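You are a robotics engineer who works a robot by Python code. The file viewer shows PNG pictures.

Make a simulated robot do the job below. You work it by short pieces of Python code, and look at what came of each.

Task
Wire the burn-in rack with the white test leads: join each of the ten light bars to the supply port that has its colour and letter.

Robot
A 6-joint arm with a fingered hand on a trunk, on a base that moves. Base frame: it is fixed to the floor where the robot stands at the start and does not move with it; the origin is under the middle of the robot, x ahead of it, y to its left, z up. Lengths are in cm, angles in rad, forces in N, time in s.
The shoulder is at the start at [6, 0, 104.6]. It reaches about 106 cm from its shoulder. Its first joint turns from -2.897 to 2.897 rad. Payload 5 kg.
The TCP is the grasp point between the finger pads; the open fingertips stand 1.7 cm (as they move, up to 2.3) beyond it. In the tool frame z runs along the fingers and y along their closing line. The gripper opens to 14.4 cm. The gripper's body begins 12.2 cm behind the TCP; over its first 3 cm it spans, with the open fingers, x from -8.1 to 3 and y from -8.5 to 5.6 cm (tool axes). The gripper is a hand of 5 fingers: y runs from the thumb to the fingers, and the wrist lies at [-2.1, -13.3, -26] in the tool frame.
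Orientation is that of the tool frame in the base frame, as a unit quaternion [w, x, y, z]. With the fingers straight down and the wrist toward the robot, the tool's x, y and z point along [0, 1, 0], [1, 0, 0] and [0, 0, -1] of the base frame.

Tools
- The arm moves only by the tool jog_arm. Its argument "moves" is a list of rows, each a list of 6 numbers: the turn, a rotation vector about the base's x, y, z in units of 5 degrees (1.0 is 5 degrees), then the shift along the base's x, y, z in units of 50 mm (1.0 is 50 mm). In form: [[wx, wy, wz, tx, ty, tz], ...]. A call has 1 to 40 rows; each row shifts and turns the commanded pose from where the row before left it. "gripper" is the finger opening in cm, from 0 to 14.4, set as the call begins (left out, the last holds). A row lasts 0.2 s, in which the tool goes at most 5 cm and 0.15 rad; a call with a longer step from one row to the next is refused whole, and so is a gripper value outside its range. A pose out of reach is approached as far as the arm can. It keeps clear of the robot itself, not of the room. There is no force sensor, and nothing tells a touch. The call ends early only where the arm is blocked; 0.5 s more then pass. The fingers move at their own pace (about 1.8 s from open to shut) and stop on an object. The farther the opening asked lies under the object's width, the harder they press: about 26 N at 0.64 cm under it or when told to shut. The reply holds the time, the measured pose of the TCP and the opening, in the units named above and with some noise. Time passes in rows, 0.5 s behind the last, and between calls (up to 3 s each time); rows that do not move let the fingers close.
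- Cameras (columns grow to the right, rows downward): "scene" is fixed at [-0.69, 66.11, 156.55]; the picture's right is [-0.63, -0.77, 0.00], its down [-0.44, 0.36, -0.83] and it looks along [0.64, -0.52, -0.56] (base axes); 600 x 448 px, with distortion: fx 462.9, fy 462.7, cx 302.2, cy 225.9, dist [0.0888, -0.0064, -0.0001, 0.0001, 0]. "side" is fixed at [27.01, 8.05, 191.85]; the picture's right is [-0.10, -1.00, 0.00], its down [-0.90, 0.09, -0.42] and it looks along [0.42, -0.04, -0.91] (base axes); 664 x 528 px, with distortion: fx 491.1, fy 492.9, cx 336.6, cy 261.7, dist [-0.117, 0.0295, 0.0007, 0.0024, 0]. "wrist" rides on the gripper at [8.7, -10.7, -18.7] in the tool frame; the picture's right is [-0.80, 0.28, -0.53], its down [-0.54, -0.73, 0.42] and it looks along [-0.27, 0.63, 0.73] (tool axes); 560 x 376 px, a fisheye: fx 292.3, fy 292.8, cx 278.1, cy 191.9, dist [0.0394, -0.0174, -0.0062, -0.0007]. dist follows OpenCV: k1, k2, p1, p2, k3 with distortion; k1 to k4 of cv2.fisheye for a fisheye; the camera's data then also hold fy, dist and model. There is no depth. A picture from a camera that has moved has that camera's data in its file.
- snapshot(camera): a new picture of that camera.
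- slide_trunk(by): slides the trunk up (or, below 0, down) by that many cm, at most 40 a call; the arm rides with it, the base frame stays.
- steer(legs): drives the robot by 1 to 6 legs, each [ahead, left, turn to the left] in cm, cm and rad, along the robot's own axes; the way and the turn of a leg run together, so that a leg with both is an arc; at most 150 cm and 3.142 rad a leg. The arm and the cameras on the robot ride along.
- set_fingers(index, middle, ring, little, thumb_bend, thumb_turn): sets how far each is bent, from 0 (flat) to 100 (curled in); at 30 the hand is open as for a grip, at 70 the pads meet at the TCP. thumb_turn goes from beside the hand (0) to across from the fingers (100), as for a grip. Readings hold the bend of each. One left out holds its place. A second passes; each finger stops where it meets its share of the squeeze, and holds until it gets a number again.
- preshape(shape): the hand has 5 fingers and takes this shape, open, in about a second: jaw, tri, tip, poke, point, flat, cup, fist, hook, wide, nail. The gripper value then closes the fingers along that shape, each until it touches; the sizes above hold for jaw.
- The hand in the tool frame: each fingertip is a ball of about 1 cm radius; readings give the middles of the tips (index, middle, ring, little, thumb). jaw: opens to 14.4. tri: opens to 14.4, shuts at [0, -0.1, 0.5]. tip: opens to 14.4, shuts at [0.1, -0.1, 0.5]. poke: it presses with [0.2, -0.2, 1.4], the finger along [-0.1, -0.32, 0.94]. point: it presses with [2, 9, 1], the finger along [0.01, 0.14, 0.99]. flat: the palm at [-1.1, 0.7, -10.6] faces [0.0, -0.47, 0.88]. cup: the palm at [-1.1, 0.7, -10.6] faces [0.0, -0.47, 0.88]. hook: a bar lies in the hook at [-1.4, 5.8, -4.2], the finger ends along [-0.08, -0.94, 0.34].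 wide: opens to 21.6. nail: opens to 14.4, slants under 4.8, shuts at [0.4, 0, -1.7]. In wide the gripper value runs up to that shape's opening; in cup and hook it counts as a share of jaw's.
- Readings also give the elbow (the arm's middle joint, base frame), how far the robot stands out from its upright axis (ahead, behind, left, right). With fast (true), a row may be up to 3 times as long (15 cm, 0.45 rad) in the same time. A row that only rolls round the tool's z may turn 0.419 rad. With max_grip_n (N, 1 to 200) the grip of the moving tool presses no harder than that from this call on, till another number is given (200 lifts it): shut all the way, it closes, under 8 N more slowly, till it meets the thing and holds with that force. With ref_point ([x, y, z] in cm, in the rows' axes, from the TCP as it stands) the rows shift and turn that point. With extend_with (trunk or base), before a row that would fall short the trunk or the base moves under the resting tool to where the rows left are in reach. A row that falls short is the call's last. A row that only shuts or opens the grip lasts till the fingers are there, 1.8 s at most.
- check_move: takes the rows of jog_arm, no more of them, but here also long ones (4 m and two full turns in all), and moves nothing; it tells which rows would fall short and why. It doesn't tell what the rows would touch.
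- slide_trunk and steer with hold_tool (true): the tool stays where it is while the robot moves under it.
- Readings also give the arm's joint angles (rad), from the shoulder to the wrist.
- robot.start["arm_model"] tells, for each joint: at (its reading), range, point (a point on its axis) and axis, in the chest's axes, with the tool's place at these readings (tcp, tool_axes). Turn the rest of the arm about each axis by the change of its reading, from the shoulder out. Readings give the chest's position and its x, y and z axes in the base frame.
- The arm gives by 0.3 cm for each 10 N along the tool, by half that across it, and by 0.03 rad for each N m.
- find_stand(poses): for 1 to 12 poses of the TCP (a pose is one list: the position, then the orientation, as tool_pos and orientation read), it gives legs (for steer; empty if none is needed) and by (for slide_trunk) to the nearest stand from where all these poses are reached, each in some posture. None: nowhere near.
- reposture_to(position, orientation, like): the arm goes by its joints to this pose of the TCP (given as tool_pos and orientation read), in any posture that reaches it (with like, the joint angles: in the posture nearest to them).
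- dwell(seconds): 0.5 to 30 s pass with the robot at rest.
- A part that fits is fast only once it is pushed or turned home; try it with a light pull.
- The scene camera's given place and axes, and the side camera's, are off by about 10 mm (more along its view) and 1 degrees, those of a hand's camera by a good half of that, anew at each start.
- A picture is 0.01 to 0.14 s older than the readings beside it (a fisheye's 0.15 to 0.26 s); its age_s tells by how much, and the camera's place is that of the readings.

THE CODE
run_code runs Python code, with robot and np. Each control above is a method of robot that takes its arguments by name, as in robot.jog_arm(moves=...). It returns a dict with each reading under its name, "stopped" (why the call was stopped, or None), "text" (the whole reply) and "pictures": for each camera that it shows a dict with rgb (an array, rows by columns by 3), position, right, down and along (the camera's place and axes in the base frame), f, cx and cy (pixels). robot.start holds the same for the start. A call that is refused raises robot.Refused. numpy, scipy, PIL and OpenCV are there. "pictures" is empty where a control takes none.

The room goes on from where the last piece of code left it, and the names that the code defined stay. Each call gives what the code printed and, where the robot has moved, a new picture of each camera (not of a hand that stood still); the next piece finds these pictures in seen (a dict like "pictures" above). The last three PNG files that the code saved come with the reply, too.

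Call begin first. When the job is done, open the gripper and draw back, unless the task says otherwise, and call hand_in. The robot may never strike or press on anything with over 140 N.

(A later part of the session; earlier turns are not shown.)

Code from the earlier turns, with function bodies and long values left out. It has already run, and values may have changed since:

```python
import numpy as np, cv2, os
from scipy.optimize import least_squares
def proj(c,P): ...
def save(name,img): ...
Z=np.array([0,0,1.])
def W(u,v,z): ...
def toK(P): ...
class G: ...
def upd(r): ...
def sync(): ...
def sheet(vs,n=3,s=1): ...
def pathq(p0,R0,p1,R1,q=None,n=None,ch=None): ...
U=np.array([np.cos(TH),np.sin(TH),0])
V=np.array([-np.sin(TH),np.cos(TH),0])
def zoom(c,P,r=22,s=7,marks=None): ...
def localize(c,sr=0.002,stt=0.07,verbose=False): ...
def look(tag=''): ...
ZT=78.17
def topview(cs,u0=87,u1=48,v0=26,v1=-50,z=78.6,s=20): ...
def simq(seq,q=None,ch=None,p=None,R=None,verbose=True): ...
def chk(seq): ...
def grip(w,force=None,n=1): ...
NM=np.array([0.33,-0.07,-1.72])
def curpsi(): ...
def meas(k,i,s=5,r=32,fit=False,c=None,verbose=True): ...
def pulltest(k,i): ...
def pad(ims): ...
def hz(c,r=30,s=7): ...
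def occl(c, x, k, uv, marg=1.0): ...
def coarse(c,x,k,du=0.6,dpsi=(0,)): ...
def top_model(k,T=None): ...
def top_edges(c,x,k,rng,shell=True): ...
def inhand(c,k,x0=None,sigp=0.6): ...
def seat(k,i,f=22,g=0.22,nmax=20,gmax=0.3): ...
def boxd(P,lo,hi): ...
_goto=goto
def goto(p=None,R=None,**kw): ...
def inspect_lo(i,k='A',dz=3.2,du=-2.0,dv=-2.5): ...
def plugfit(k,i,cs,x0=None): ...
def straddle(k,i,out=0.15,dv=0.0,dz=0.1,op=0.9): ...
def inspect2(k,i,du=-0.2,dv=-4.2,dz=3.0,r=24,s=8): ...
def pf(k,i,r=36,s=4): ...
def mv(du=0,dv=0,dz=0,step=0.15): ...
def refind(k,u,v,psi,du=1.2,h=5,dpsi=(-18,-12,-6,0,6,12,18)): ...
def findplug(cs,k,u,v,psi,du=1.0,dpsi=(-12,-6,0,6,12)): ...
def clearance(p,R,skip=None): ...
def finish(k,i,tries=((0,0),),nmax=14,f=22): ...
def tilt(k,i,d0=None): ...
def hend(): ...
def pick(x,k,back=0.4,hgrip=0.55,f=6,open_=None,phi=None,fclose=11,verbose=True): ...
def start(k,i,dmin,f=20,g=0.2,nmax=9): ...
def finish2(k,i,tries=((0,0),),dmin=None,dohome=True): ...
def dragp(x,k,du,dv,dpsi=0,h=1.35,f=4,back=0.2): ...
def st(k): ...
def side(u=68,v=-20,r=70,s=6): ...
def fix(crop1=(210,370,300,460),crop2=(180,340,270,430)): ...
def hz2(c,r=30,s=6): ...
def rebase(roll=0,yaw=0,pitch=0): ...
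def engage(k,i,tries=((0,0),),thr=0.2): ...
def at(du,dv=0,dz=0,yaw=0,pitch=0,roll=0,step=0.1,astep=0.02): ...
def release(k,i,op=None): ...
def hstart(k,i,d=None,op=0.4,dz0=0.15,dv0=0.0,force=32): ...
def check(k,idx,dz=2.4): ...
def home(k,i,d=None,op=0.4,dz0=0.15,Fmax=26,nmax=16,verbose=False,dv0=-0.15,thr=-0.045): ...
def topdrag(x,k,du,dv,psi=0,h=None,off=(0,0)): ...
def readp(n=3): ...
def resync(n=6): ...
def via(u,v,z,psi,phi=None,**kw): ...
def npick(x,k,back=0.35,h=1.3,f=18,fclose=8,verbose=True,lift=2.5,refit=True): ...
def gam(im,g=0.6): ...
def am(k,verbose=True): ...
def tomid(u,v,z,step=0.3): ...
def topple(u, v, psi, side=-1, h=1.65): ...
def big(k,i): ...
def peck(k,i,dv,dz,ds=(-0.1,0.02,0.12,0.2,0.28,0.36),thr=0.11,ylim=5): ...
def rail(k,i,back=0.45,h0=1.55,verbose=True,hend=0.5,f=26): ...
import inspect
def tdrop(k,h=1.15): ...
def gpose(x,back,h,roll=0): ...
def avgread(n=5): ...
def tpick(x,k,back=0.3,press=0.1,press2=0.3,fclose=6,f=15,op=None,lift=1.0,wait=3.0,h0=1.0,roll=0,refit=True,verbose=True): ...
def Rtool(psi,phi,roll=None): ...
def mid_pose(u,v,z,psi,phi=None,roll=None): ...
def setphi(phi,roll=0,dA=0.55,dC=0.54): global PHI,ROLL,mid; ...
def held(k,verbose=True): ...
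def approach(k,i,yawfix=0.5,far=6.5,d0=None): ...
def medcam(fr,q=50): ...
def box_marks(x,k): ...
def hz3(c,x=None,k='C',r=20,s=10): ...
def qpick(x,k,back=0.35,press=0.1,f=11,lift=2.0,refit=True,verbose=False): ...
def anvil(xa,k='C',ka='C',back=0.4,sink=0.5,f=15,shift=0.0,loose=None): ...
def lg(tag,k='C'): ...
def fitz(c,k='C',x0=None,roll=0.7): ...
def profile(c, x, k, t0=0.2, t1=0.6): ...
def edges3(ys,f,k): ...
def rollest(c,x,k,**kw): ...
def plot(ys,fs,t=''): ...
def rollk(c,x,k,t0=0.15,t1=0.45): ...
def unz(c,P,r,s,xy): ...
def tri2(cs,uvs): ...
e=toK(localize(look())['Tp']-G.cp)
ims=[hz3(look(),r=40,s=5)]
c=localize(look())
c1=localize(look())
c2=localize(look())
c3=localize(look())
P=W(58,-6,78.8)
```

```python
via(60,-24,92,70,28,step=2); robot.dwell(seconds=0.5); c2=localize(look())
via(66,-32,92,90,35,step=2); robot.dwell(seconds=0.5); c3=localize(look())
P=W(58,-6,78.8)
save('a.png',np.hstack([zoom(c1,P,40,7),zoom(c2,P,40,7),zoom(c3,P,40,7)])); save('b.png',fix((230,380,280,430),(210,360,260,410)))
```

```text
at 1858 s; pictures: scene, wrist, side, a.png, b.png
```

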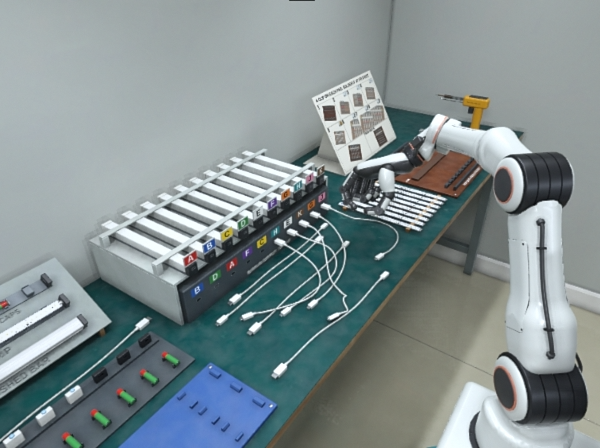

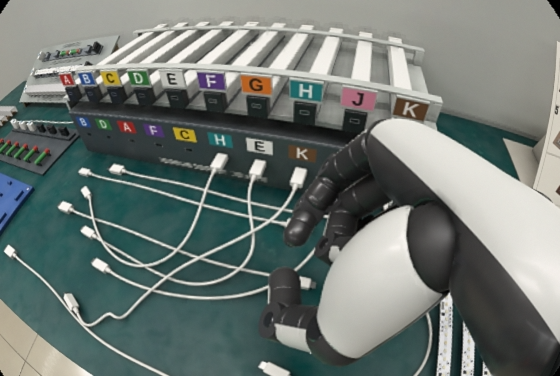

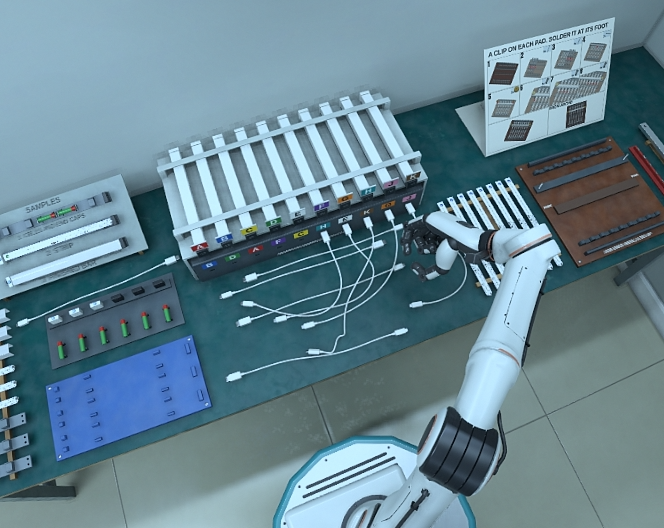

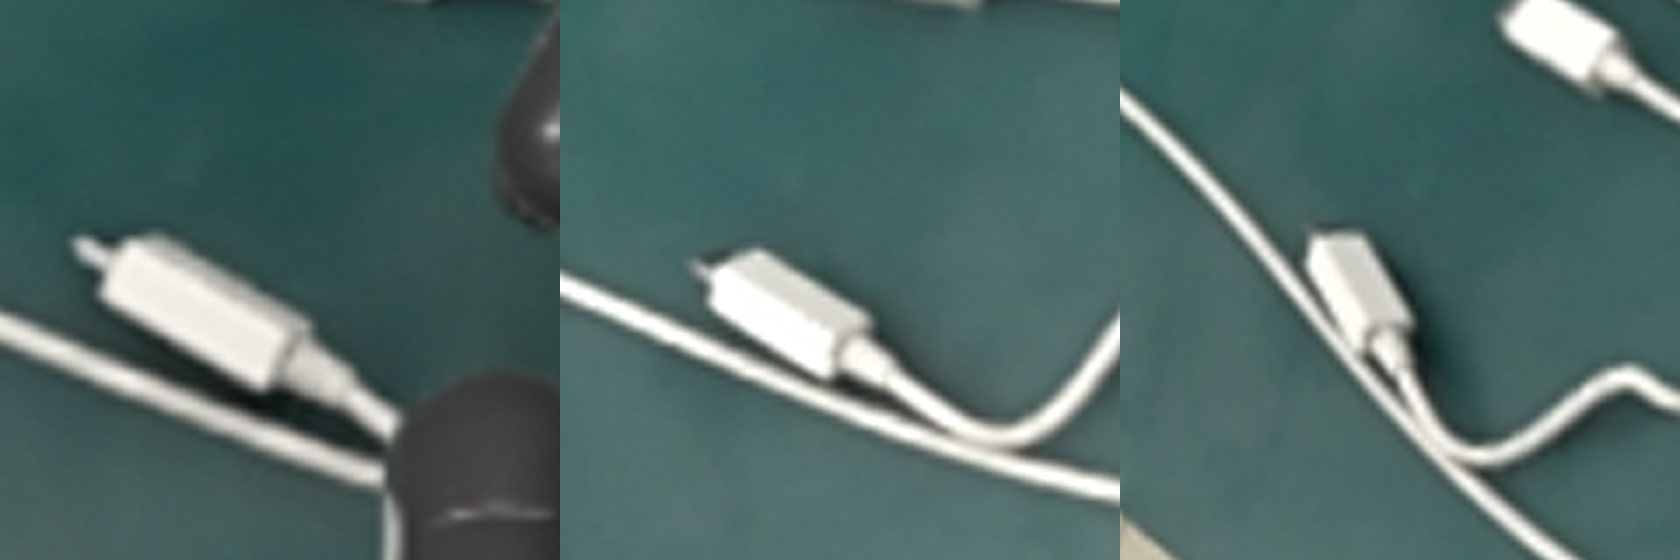

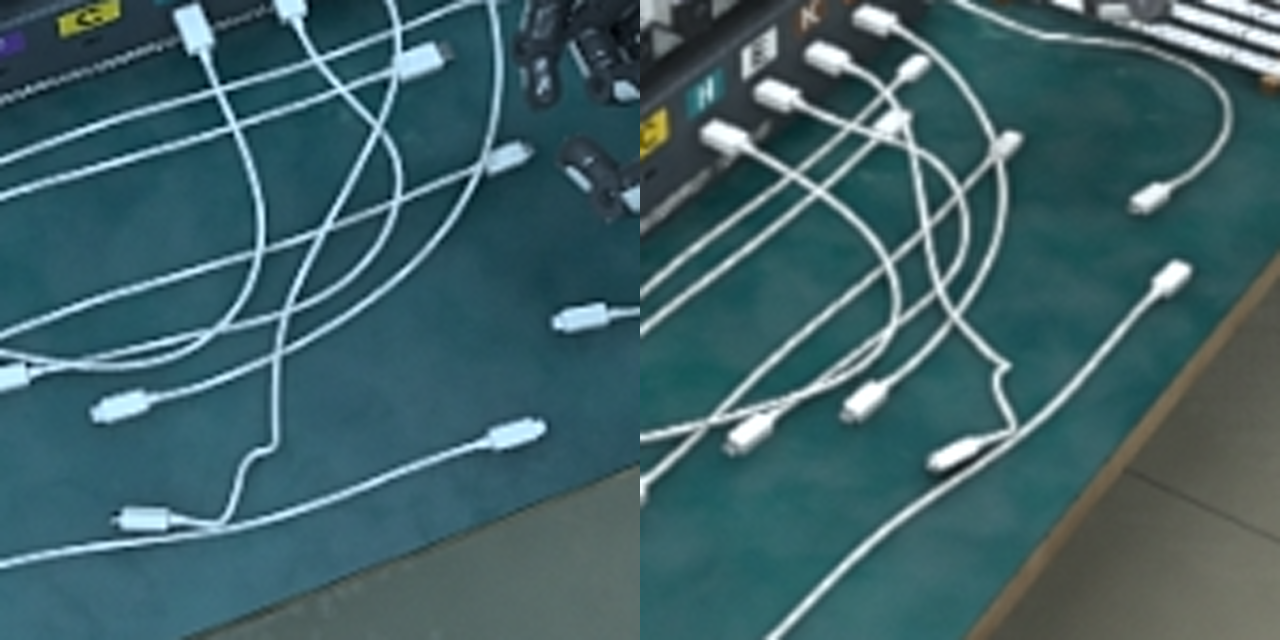

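```python
P=W(58,-6,78.8)
# top corner line (between the narrow and the wide face): front and rear ends
for a,b in (((128,243),(1337-1120,250)),((283,337),(1385-1120,325))):
    print(tri2([c1,c3],[unz(c1,P,40,7,a),unz(c3,P,40,7,b)]))
save('a.png',topview([c1,c2,c3],u0=70,u1=48,v0=20,v1=-35,z=78.35,s=25))
```

```text
(array([57.963, -4.031, 79.   ]), [np.float64(1.55), np.float64(1.05)])
(array([57.105, -6.182, 78.988]), [np.float64(0.18), np.float64(0.12)])
at 1858 s; pictures: a.png
```

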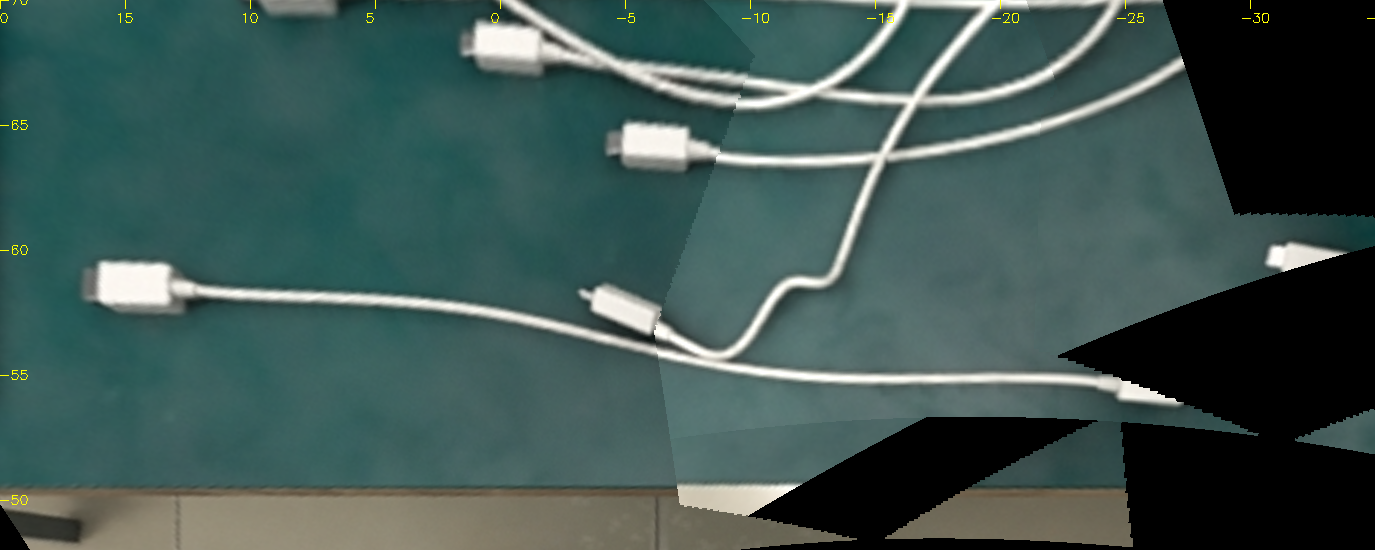

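```python
via(58.5,-1,86,90,15,step=2.5,grip=0.9,force=20); via(57.1,-0.8,81.5,92,15,step=1.5); robot.dwell(seconds=0.5); e=toK(localize(look())['Tp']-G.cp); print(e)
via(57.1,-0.8,ZT+1.0-e[2],92,15,step=0.6); via(53.3,-1.2,ZT+1.0-e[2],92,15,step=0.6); via(53.5,-1.2,ZT+4,92,15,step=1)
via(55.5,-7,83.5,80,28,step=2,grip=2.2); robot.dwell(seconds=0.5); c1=localize(look())
save('a.png',zoom(c1,W(57,-5,78.6),80,6))
```

```text
[0.191 0.106 0.022]
Traceback (most recent call last):
  File "code142", line 4, in via
    _via(u,v,z,psi,phi,**kw)
    ~~~~^^^^^^^^^^^^^^^^^^^^
  File "code63", line 9, in via
    p=p0+(np.array([u,v,z])-p0)*t; goto(*mid_pose(*p,cur+(psi-cur)*t,phi0+(phi-phi0)*t),**kw)
                                   ~~~~^^^^^^^^^^^^^^^^^^^^^^^^^^^^^^^^^^^^^^^^^^^^^^^^^^^^^^
  File "code76", line 19, in goto
    return _goto(p,R,**kw)
  File "code27", line 7, in goto
    raise RuntimeError('path bad E=%.2f margin=%.2f q6min=%.2f q_end=%s'%(E,m,np.abs(Q[:,5]).min(),Q[-1]))
RuntimeError: path bad E=0.00 margin=0.02 q6min=0.59 q_end=[ 0.246 -0.412  0.     2.549  0.608  0.621 -0.907]
at 1865 s; pictures: scene, wrist, side
```

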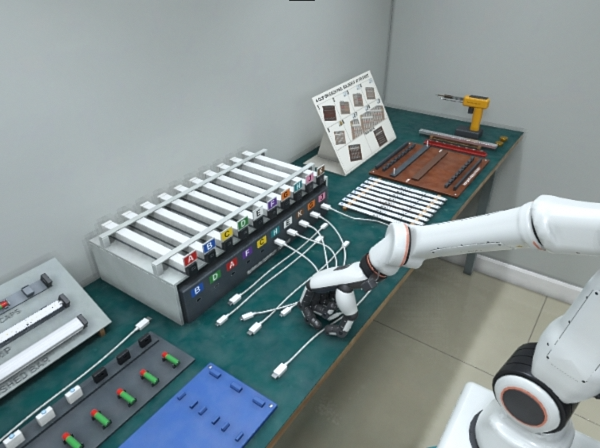

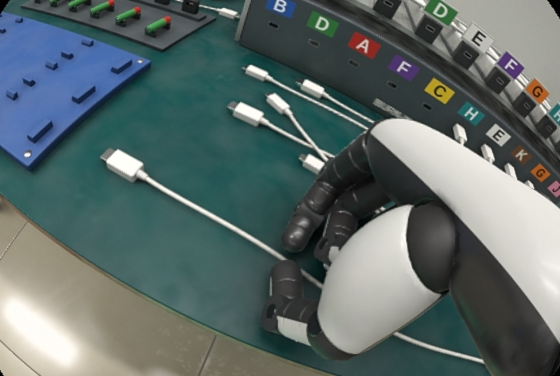

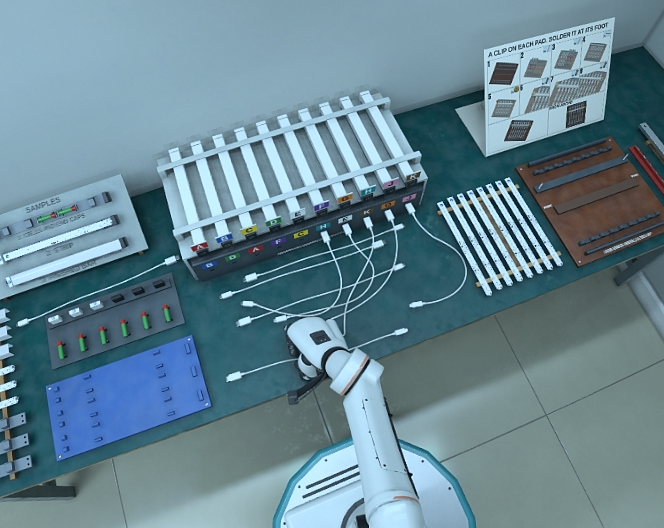

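```python
print(simq([mid_pose(53.3,-1.2,ZT+1.0,106,22)]))
via(53.3,-1.2,ZT+1.0-e[2],106,22,step=0.6); via(53.6,-1.2,ZT+4,106,22,step=1)
via(56.5,-7,83.5,85,24,step=2,grip=2.2); robot.dwell(seconds=0.5); c1=localize(look())
save('a.png',zoom(c1,W(57,-5,78.6),80,6))
for phi in (28,20,12): print(simq([mid_pose(57.0,-5.3,ZT+3,66,phi),mid_pose(56.2,-4.9,ZT+1.0,66,phi)]))
```

```text
[53.274 -0.855 77.452] [ 0.395 -0.233  0.     2.441  0.709  0.962 -1.421] E 0.00 marg 0.11 q6min 0.70 wrist [ 43.711 -15.756 100.772]
True
[57.274 -4.857 79.496] [ 0.33  -0.418  0.     2.567  0.786  0.462 -0.581] E 0.00 marg -0.00 q6min 0.46 wrist [ 39.405 -12.292 101.467]
[56.474 -4.457 77.496] [ 0.324 -0.41   0.     2.617  0.914  0.419 -0.691] E 0.00 marg -0.05 q6min 0.42 wrist [ 38.605 -11.892  99.467]
False
[57.177 -5.074 79.441] [ 0.217 -0.43   0.     2.53   0.288  0.411 -0.081] E 0.00 marg 0.04 q6min 0.41 wrist [ 40.607  -9.591 103.155]
[56.377 -4.674 77.441] [ 0.208 -0.426  0.     2.581  0.354  0.348 -0.112] E 0.00 marg -0.02 q6min 0.35 wrist [ 39.807  -9.191 101.155]
False
[57.078 -5.297 79.419] [ 0.103 -0.419  0.     2.488 -0.228  0.465  0.377] E 0.00 marg 0.08 q6min 0.46 wrist [ 41.894  -6.702 104.414]
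[56.278 -4.897 77.419] [ 0.091 -0.416  0.     2.539 -0.251  0.404  0.442] E 0.00 marg 0.03 q6min 0.40 wrist [ 41.094  -6.302 102.414]
False
at 1870 s; pictures: scene, wrist, side, a.png
```

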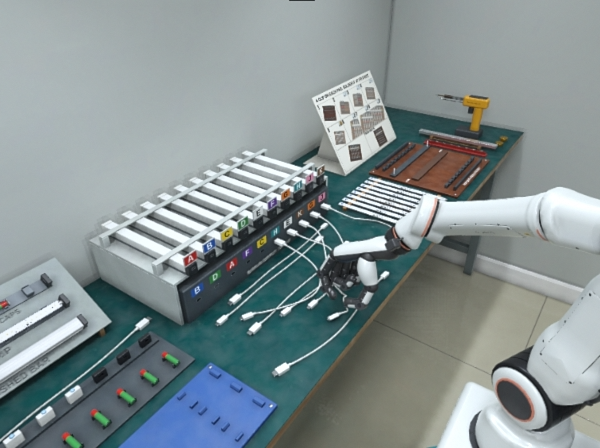

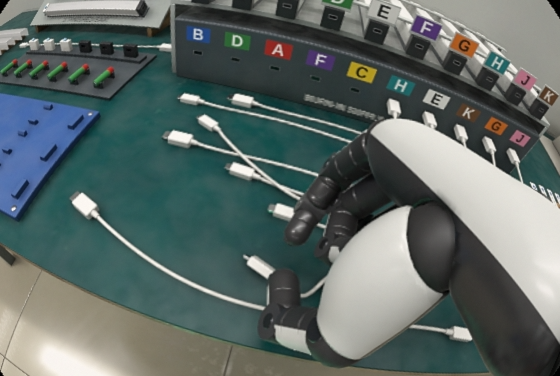

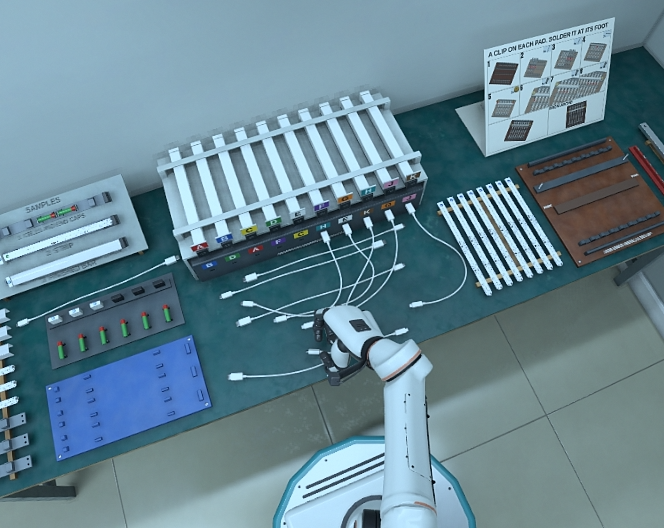

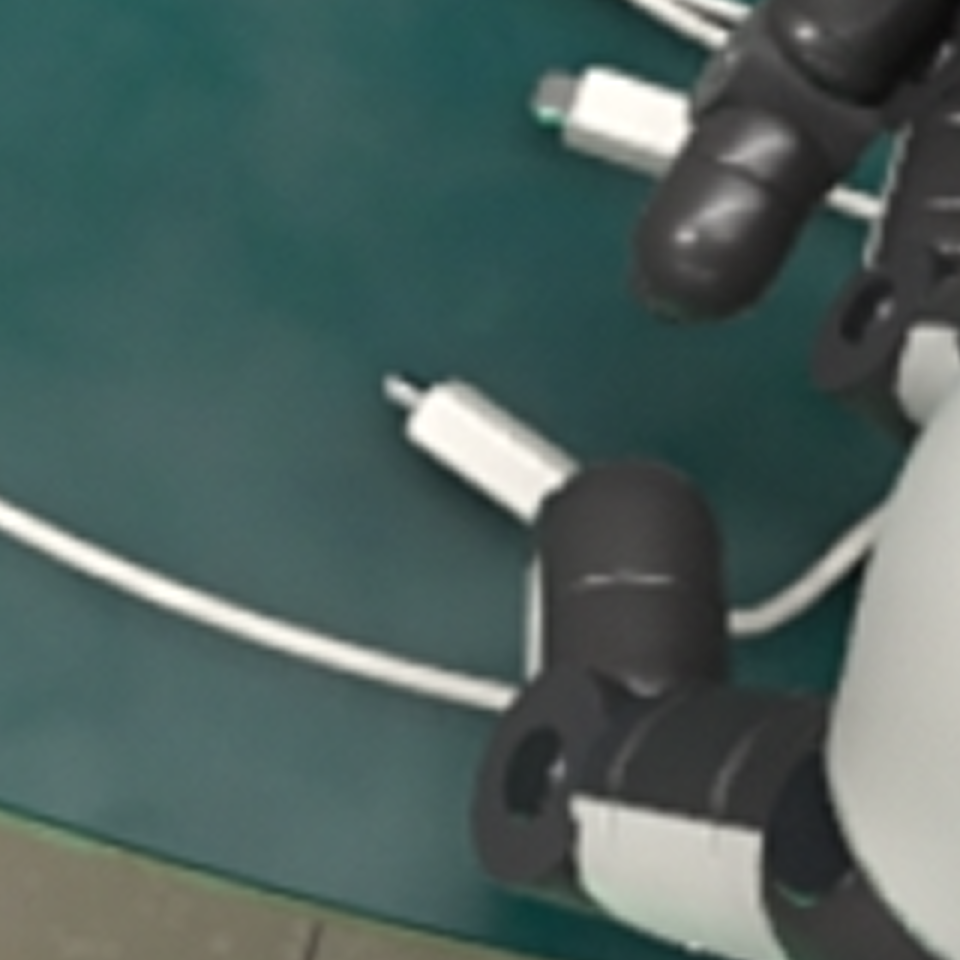

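```python
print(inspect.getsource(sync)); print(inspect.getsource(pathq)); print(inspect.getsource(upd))
via(58,-7,91,80,24,step=2)
r=upd(robot.slide_trunk(by=-6)); print(r['chest position'],toK(G.p-G.cp)); G.cp=G.cp-6*Z; resync()
print(simq([mid_pose(57.0,-5.3,ZT+3,66,24),mid_pose(56.2,-4.9,ZT+1.0,66,24)]))
setphi(24,0)
via(55.3,-5.4,ZT+4.2,66,step=1.5,grip=2.4); robot.dwell(seconds=0.5); c1=localize(look()); print(toK(c1['Tp']-c1['cp']),toK(c1['tp']-c1['cp']))
P=W(57.5,-5.1,79); save('a.png',zoom(c1,P,35,14))
```

```text
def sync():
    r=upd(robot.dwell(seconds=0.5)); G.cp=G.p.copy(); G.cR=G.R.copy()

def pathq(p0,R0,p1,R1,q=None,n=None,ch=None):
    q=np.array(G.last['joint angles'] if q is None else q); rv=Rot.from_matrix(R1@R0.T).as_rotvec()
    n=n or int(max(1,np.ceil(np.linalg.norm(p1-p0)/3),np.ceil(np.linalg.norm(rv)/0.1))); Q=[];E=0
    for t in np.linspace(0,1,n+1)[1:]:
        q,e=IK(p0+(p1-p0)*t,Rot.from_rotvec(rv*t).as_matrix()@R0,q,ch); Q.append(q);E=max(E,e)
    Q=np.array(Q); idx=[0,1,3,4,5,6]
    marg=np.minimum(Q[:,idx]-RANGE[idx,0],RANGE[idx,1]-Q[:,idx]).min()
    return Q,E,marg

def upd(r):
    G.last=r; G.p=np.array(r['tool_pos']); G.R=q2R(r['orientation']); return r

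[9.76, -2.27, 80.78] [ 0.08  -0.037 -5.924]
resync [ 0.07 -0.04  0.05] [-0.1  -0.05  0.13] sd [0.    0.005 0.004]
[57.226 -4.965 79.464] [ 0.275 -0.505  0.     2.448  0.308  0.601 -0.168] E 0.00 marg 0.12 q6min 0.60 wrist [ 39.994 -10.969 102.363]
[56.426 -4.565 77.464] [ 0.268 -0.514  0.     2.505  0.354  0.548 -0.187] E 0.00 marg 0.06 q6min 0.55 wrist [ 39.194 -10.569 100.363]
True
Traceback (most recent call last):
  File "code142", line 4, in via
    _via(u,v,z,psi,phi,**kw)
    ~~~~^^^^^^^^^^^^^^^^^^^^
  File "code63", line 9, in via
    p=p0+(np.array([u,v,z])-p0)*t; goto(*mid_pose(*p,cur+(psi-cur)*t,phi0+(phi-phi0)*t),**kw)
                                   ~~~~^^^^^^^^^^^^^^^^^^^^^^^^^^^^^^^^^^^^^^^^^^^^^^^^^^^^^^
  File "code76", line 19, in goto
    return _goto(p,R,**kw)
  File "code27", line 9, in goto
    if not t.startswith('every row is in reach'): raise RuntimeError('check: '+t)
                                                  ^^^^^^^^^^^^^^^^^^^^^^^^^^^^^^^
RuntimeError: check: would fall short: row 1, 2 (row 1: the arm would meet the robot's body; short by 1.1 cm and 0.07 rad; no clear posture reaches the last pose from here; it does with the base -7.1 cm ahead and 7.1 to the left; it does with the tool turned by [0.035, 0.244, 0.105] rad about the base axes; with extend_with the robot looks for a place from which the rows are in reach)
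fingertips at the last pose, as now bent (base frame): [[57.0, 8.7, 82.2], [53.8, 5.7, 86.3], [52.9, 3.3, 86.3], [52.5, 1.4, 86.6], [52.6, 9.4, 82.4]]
at 1874 s; pictures: scene, wrist, side
```

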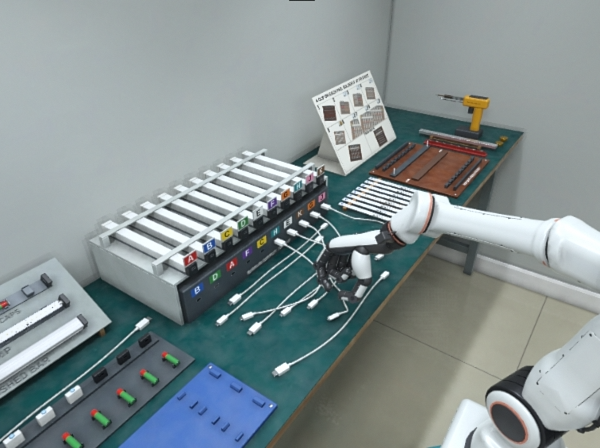

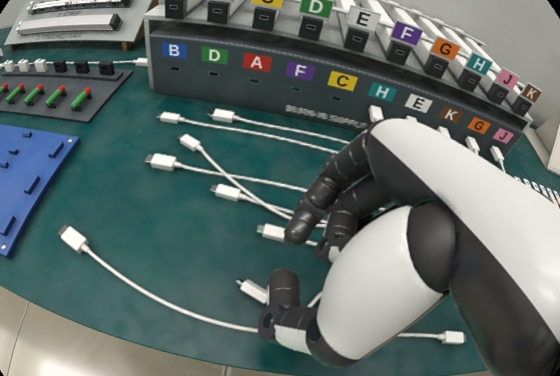

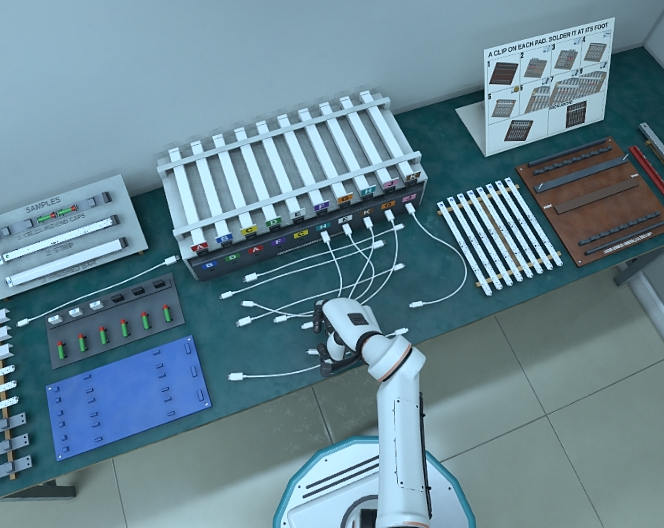

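```python
r=upd(robot.slide_trunk(by=5)); print(r['chest position']); G.cp=G.cp+5*Z; resync()
for psi,phi in ((66,8),(72,12),(72,20),(76,24)):
    seq=[mid_pose(55.6,-5.4,ZT+4.2,psi,phi),mid_pose(56.6,-4.9,ZT+1.0,psi,phi)]
    print(psi,phi,simq(seq,verbose=False),chk(seq)[:150])
```

```text
[9.78, -2.19, 85.65]
resync [-0.03  0.05  0.07] [-0.03  0.01  0.  ] sd [0.    0.004 0.004]
66 8 True would fall short: row 1, 2 (row 1: the arm would meet the robot's body; short by 5.5 cm and 0.244 rad; another posture of the arm reaches the last pos
72 12 True would fall short: row 1 (row 1: the arm would meet the robot's body; short by 4.6 cm and 0.14 rad; another posture of the arm reaches the last pose; w
72 20 False would fall short: row 1 (row 1: the arm would meet the robot's body; short by 3.5 cm and 0.07 rad; another posture of the arm reaches the last pose; w
76 24 False every row is in reach
fingertips at the last pose, as now bent (base frame): [[58.1, 9.9, 79.0], [55.6, 6.4, 83.0], [55.1, 3.8, 83.1], [55.1, 1.9, 83.
at 1877 s; pictures: scene, wrist, side
```

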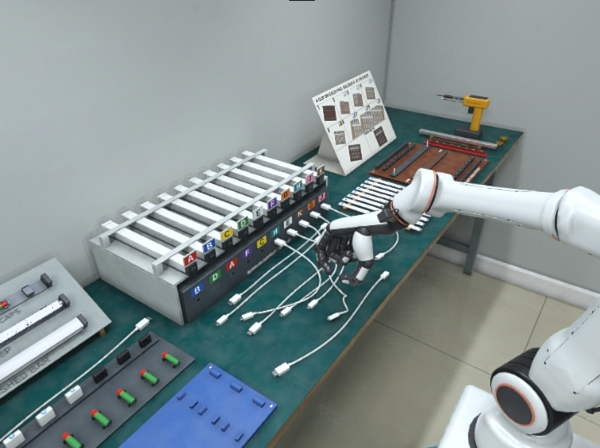

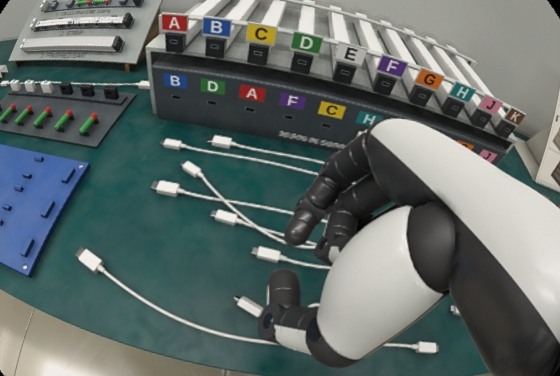

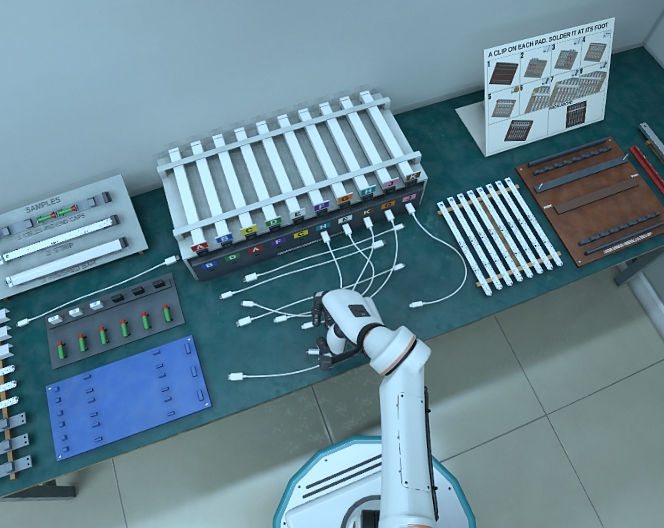

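```python
via(56.2,-6.0,ZT+4.2,79,24,step=1.5,grip=2.4); robot.dwell(seconds=0.5); c1=localize(look()); print(toK(c1['Tp']-c1['cp']),toK(c1['tp']-c1['cp']))
def wire(u,v,psi,rho,k='C',zb=78.3):
    L,w,t=2.53,1.24,0.62; r=np.radians(rho); hc=abs(w/2*np.sin(r))+abs(t/2*np.cos(r))
    a=np.cos(np.radians(psi))*U+np.sin(np.radians(psi))*V; b=np.cross(Z,a); y=b*np.cos(r)+Z*np.sin(r); z=np.cross(a,y); p=W(u,v,zb+hc)
    Pn=np.array([p+sa*L/2*a+sb*w/2*y+sc*t/2*z for sa in (1,-1) for sb,sc in ((1,1),(1,-1),(-1,-1),(-1,1))])
    return [(Pn[[0,1,1,2,2,3,3,0,4,5,5,6,6,7,7,4,0,4,1,5,2,6,3,7]],(255,0,0))],Pn
P=W(57.5,-5.1,79); save('a.png',np.hstack([zoom(c1,P,35,12),zoom(c1,P,35,12,wire(57.7,-5.1,66,50)[0])]))
```

```text
[ 0.124 -0.118  0.01 ] [ 0.141 -0.028 -0.074]
at 1879 s; pictures: scene, wrist, side, a.png
```

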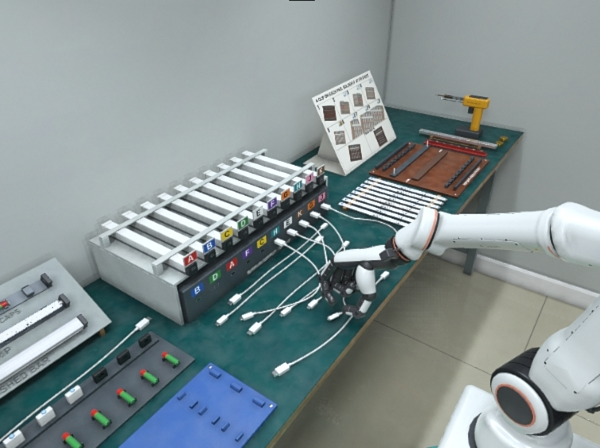

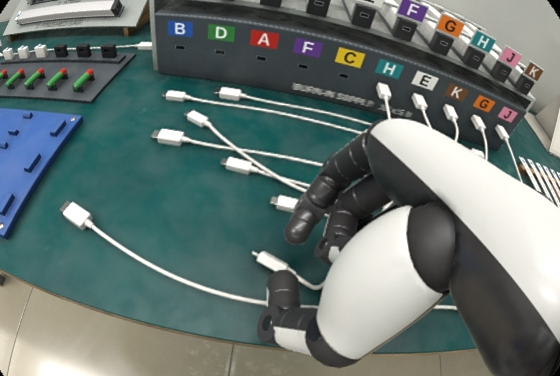

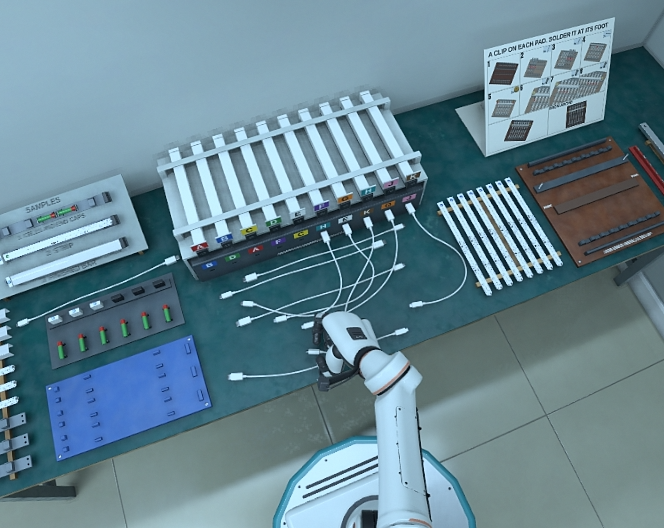

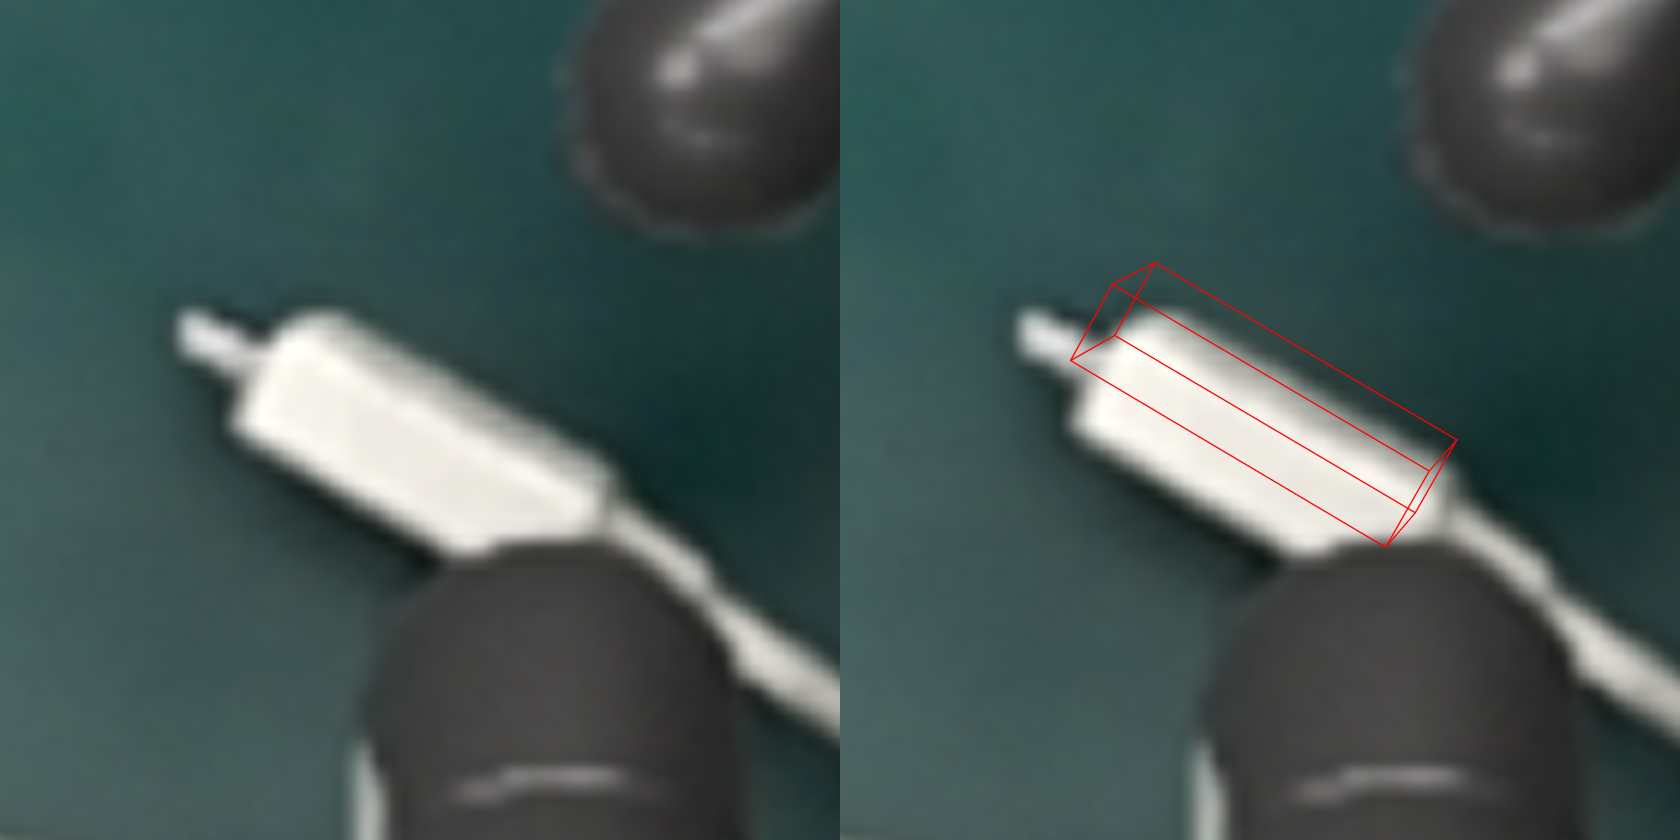

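```python
obs=[(0,(287,333)),(3,(232,428)),(1,(340,308)),(5,(618,468)),(4,(600,515))]
def rs(p):
    Pn=wire(*p)[1]; return np.concatenate([proj(c1,Pn[[i]])[0]-unz(c1,P,35,12,xy) for i,xy in obs])
s=least_squares(rs,[57.3,-5.1,66,50]); print(s.x,s.fun.round(1)); u_,v_,ps,rho=s.x
ims=[zoom(c1,P,25,8,wire(*s.x)[0])]
e=0.5*(toK(c1['Tp']-c1['cp'])+toK(c1['tp']-c1['cp']))
a=np.array([np.cos(np.radians(ps)),np.sin(np.radians(ps))]); b=np.array([-a[1],a[0]]); r=np.radians(rho)
edge=np.array([u_,v_])-b*(0.62*np.cos(r)-0.31*np.sin(r))-0.15*a      # resting edge, at the grip station
hp=77.; bh=np.array([-np.sin(np.radians(hp)),np.cos(np.radians(hp))]); gw0=0.55
def thumb_to(y,h,step=0.25):
    m=edge+b*y-bh*(gw0+2)/2-e[:2]; goto(*mid_pose(*m,ZT+h-e[2],hp),step=step,tol=1.2,check=False)
def snap(t):
    c=look(); print(t,'gw',c['gw'],'rd',toK(c['tp']-c['cp']).round(2)); ims.append(hz3(c,r=33,s=6)[:400,:400])
print(simq([mid_pose(*(edge+b*2.0-bh*1.28),ZT+1.0,hp)]),chk([mid_pose(*(edge+b*2.0-bh*1.28),ZT+1.0,hp)])[:60])
grip(gw0,6,2); th0=rho+26.6; y0=1.386*np.cos(np.radians(th0))
thumb_to(y0-0.15,3.6,1.0); thumb_to(y0-0.15,2.45,0.5); snap('above')
for th in (th0-12,55,42,28):
    thumb_to(1.386*np.cos(np.radians(th))-0.1,1.386*np.sin(np.radians(th))+0.88); snap(th)
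ims[0]=ims[0][:396,:396]
save('a.png',sheet(ims,3))
```

```text
[ 57.392  -5.167  65.645 204.371] [ 1.   1.  -0.7  0.4 -1.1 -2.   1.1 -0.2 -0.1  0.7]
[56.516 -4.215 77.464] [ 0.358 -0.36   0.     2.527  0.785  0.584 -0.846] E 0.00 marg 0.04 q6min 0.58 wrist [ 40.746 -13.396 100.363]
False every row is in reach
fingertips at the last pose, as now be
above gw 0.57 rd [ 0.06 -0.12 -0.11]
218.9713463599958 gw 0.59 rd [ 0.2  -0.27  1.11]
55 gw 0.7 rd [ 0.05 -0.01 -0.09]
42 gw 0.58 rd [ 0.07 -0.01 -0.07]
28 gw 0.58 rd [0.06 0.09 0.01]
at 1889 s; pictures: scene, wrist, side, a.png
```

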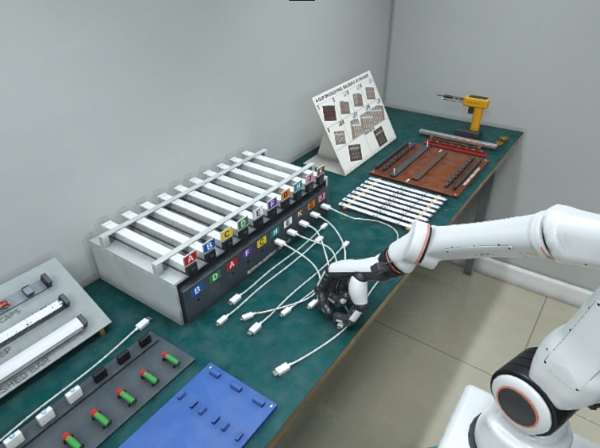

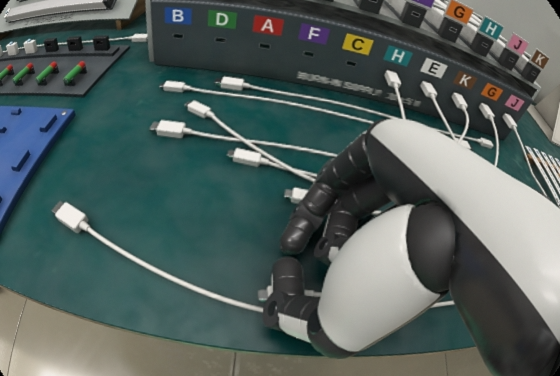

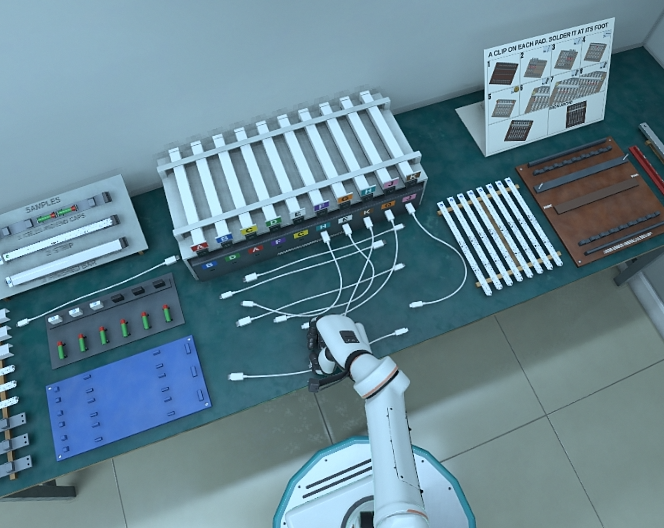

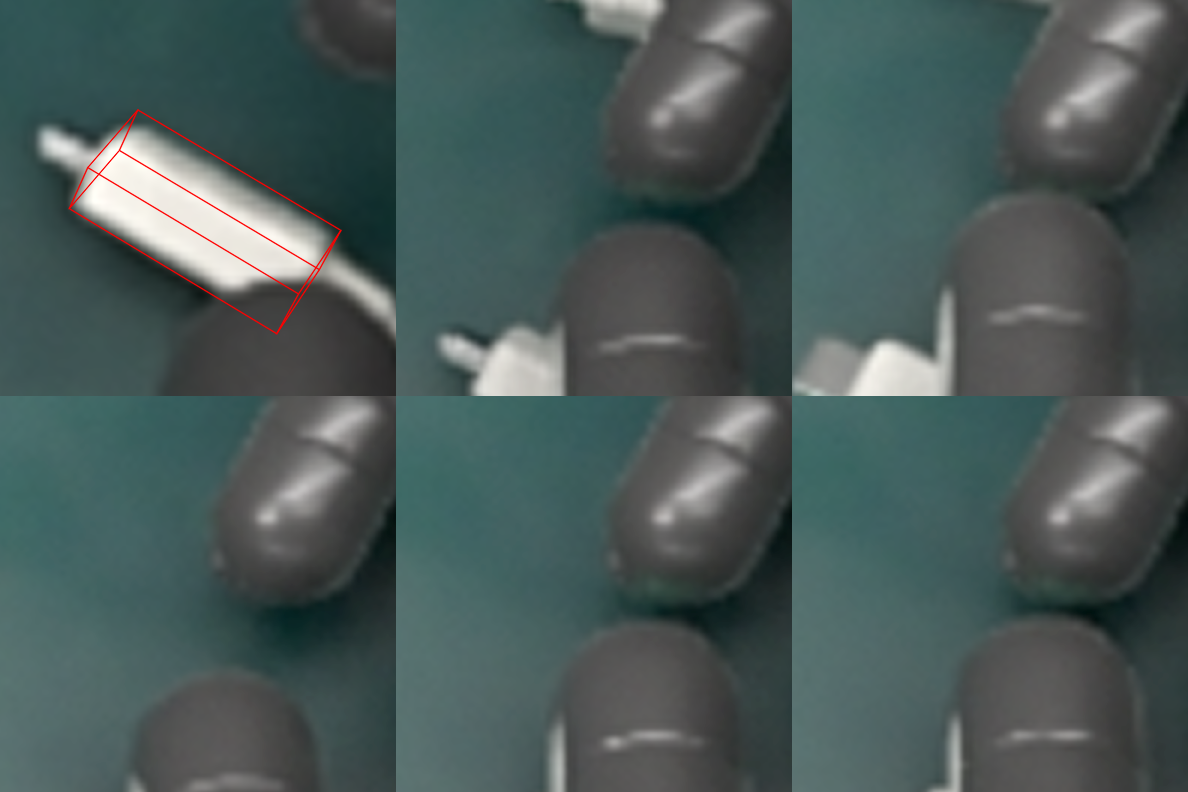

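```python
goto(G.cp+2.6*Z,step=0.6); via(55.6,-6.5,ZT+4.6,84,24,step=1.0,grip=2.4,force=20); robot.dwell(seconds=0.5); c1=localize(look())
save('a.png',zoom(c1,W(56,-5.5,78.6),70,7))
```

```text
at 1892 s; pictures: scene, wrist, side, a.png
```

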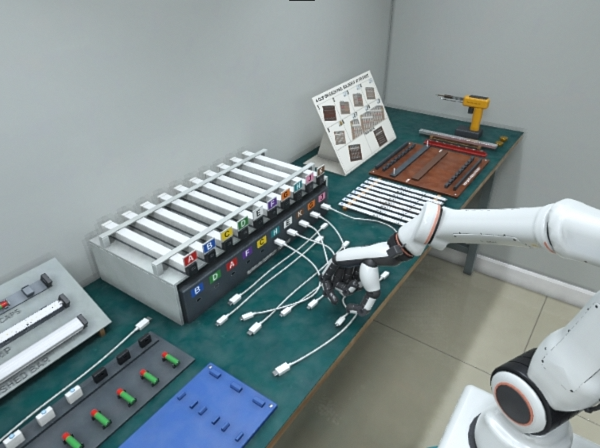

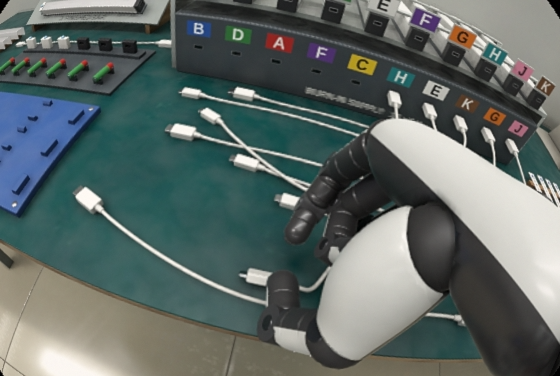

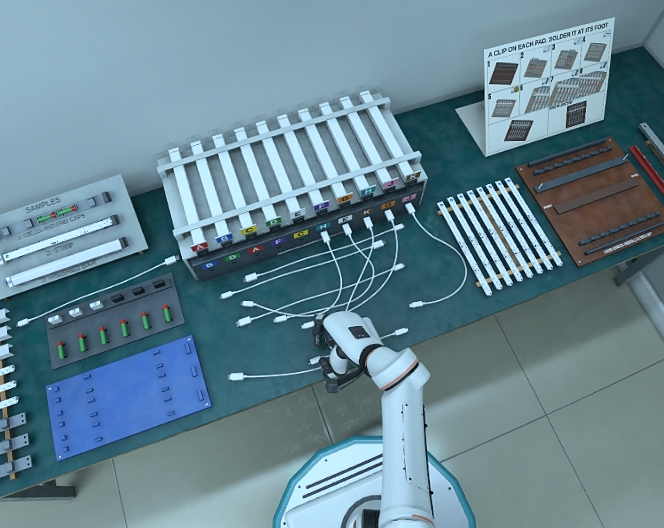

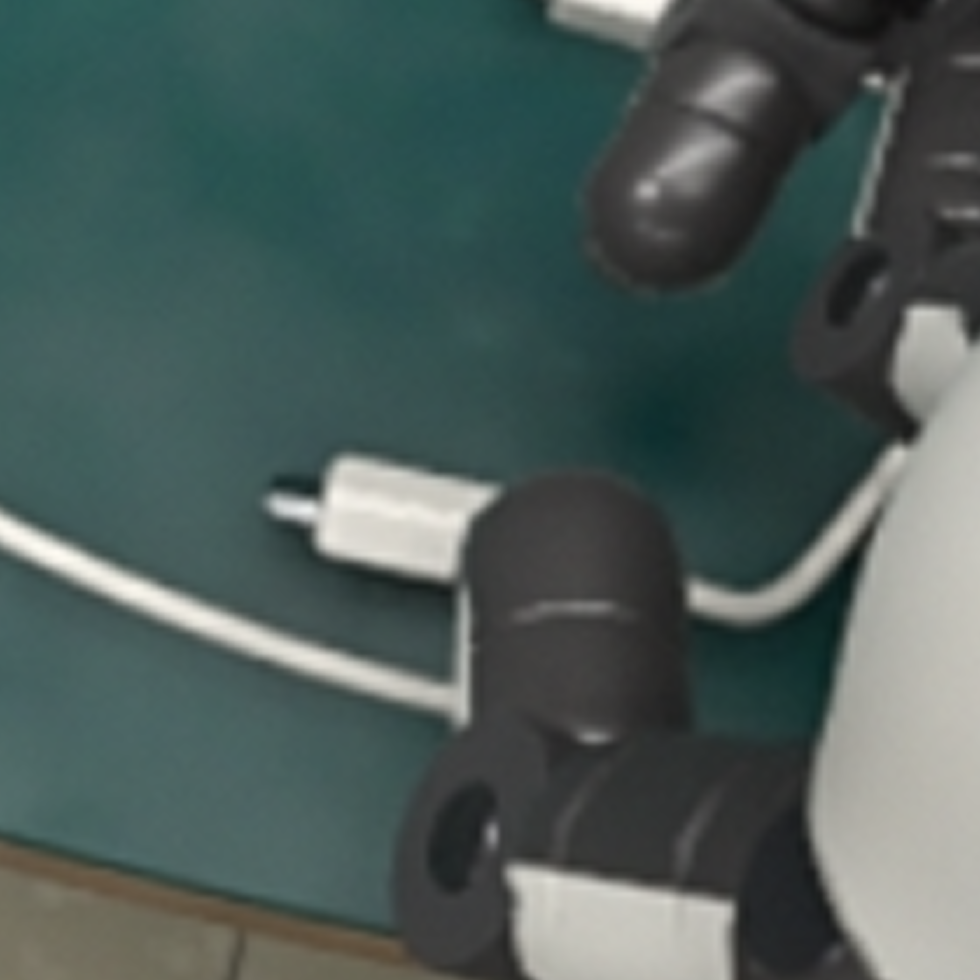

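```python
_goto0=_goto
def _goto(p=None,R=None,**kw):
    p1=G.cp if p is None else np.array(p,float); R1=G.cR if R is None else R
    h=toK(p1+R1@NM)[2]-ZT; h0=toK(G.cp+G.cR@NM)[2]-ZT
    if h<0.42 and h<h0: raise RuntimeError('too low: %.2f'%h)
    return _goto0(p,R,**kw)
def tiltfit(c,P,r,s,obs,x0):
    def rs(p):
        Pn=wire(*p)[1]; return np.concatenate([proj(c,Pn[[i]])[0]-unz(c,P,r,s,xy) for i,xy in obs]+[[(p[2]-x0[2])/10]])
    f=least_squares(rs,x0,bounds=([x0[0]-2,x0[1]-2,x0[2]-25,10],[x0[0]+2,x0[1]+2,x0[2]+25,85])); print('tiltfit',f.x.round(2),f.fun.round(1)); return f.x
p=tiltfit(c1,W(56,-5.5,78.6),70,7,[(0,(328,497)),(1,(318,550)),(3,(345,455))],[55.6,-5.2,89,40])
im0=zoom(c1,W(p[0],p[1],79),25,8,wire(*p)[0])
e=0.5*(toK(c1['Tp']-c1['cp'])+toK(c1['tp']-c1['cp']))
assert abs(p[0]-55.6)<1 and abs(p[1]+5.2)<1
via(p[0]+0.1-e[0],p[1]-0.2-e[1],ZT+3,90,24,step=1,grip=1.1); via(p[0]+0.1-e[0],p[1]-0.2-e[1],ZT+1.35,90,24,step=0.5); grip(0,4,4); print(G.last['grip_width']); im1=hz3(look(),r=25,s=8)
via(60.3,-1.0,ZT+1.35,84,24,step=0.5); print(G.last['grip_width']); im2=hz3(look(),r=25,s=8)
grip(2.2,20,3); goto(G.cp+2.6*Z,step=0.8); via(58.8,-1.6,ZT+4.2,84,24,step=1); robot.dwell(seconds=0.5); c1=localize(look())
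P=W(60.3,-1,79); save('a.png',np.hstack([im0,im1,im2])); save('b.png',zoom(c1,P,40,12))
```

```text
tiltfit [55.24 -4.89 88.29 40.51] [ 0.2  0.5 -0.  -0.6 -0.2  0.1 -0.1]
0.68
0.64
at 1904 s; pictures: scene, wrist, side, a.png, b.png
```

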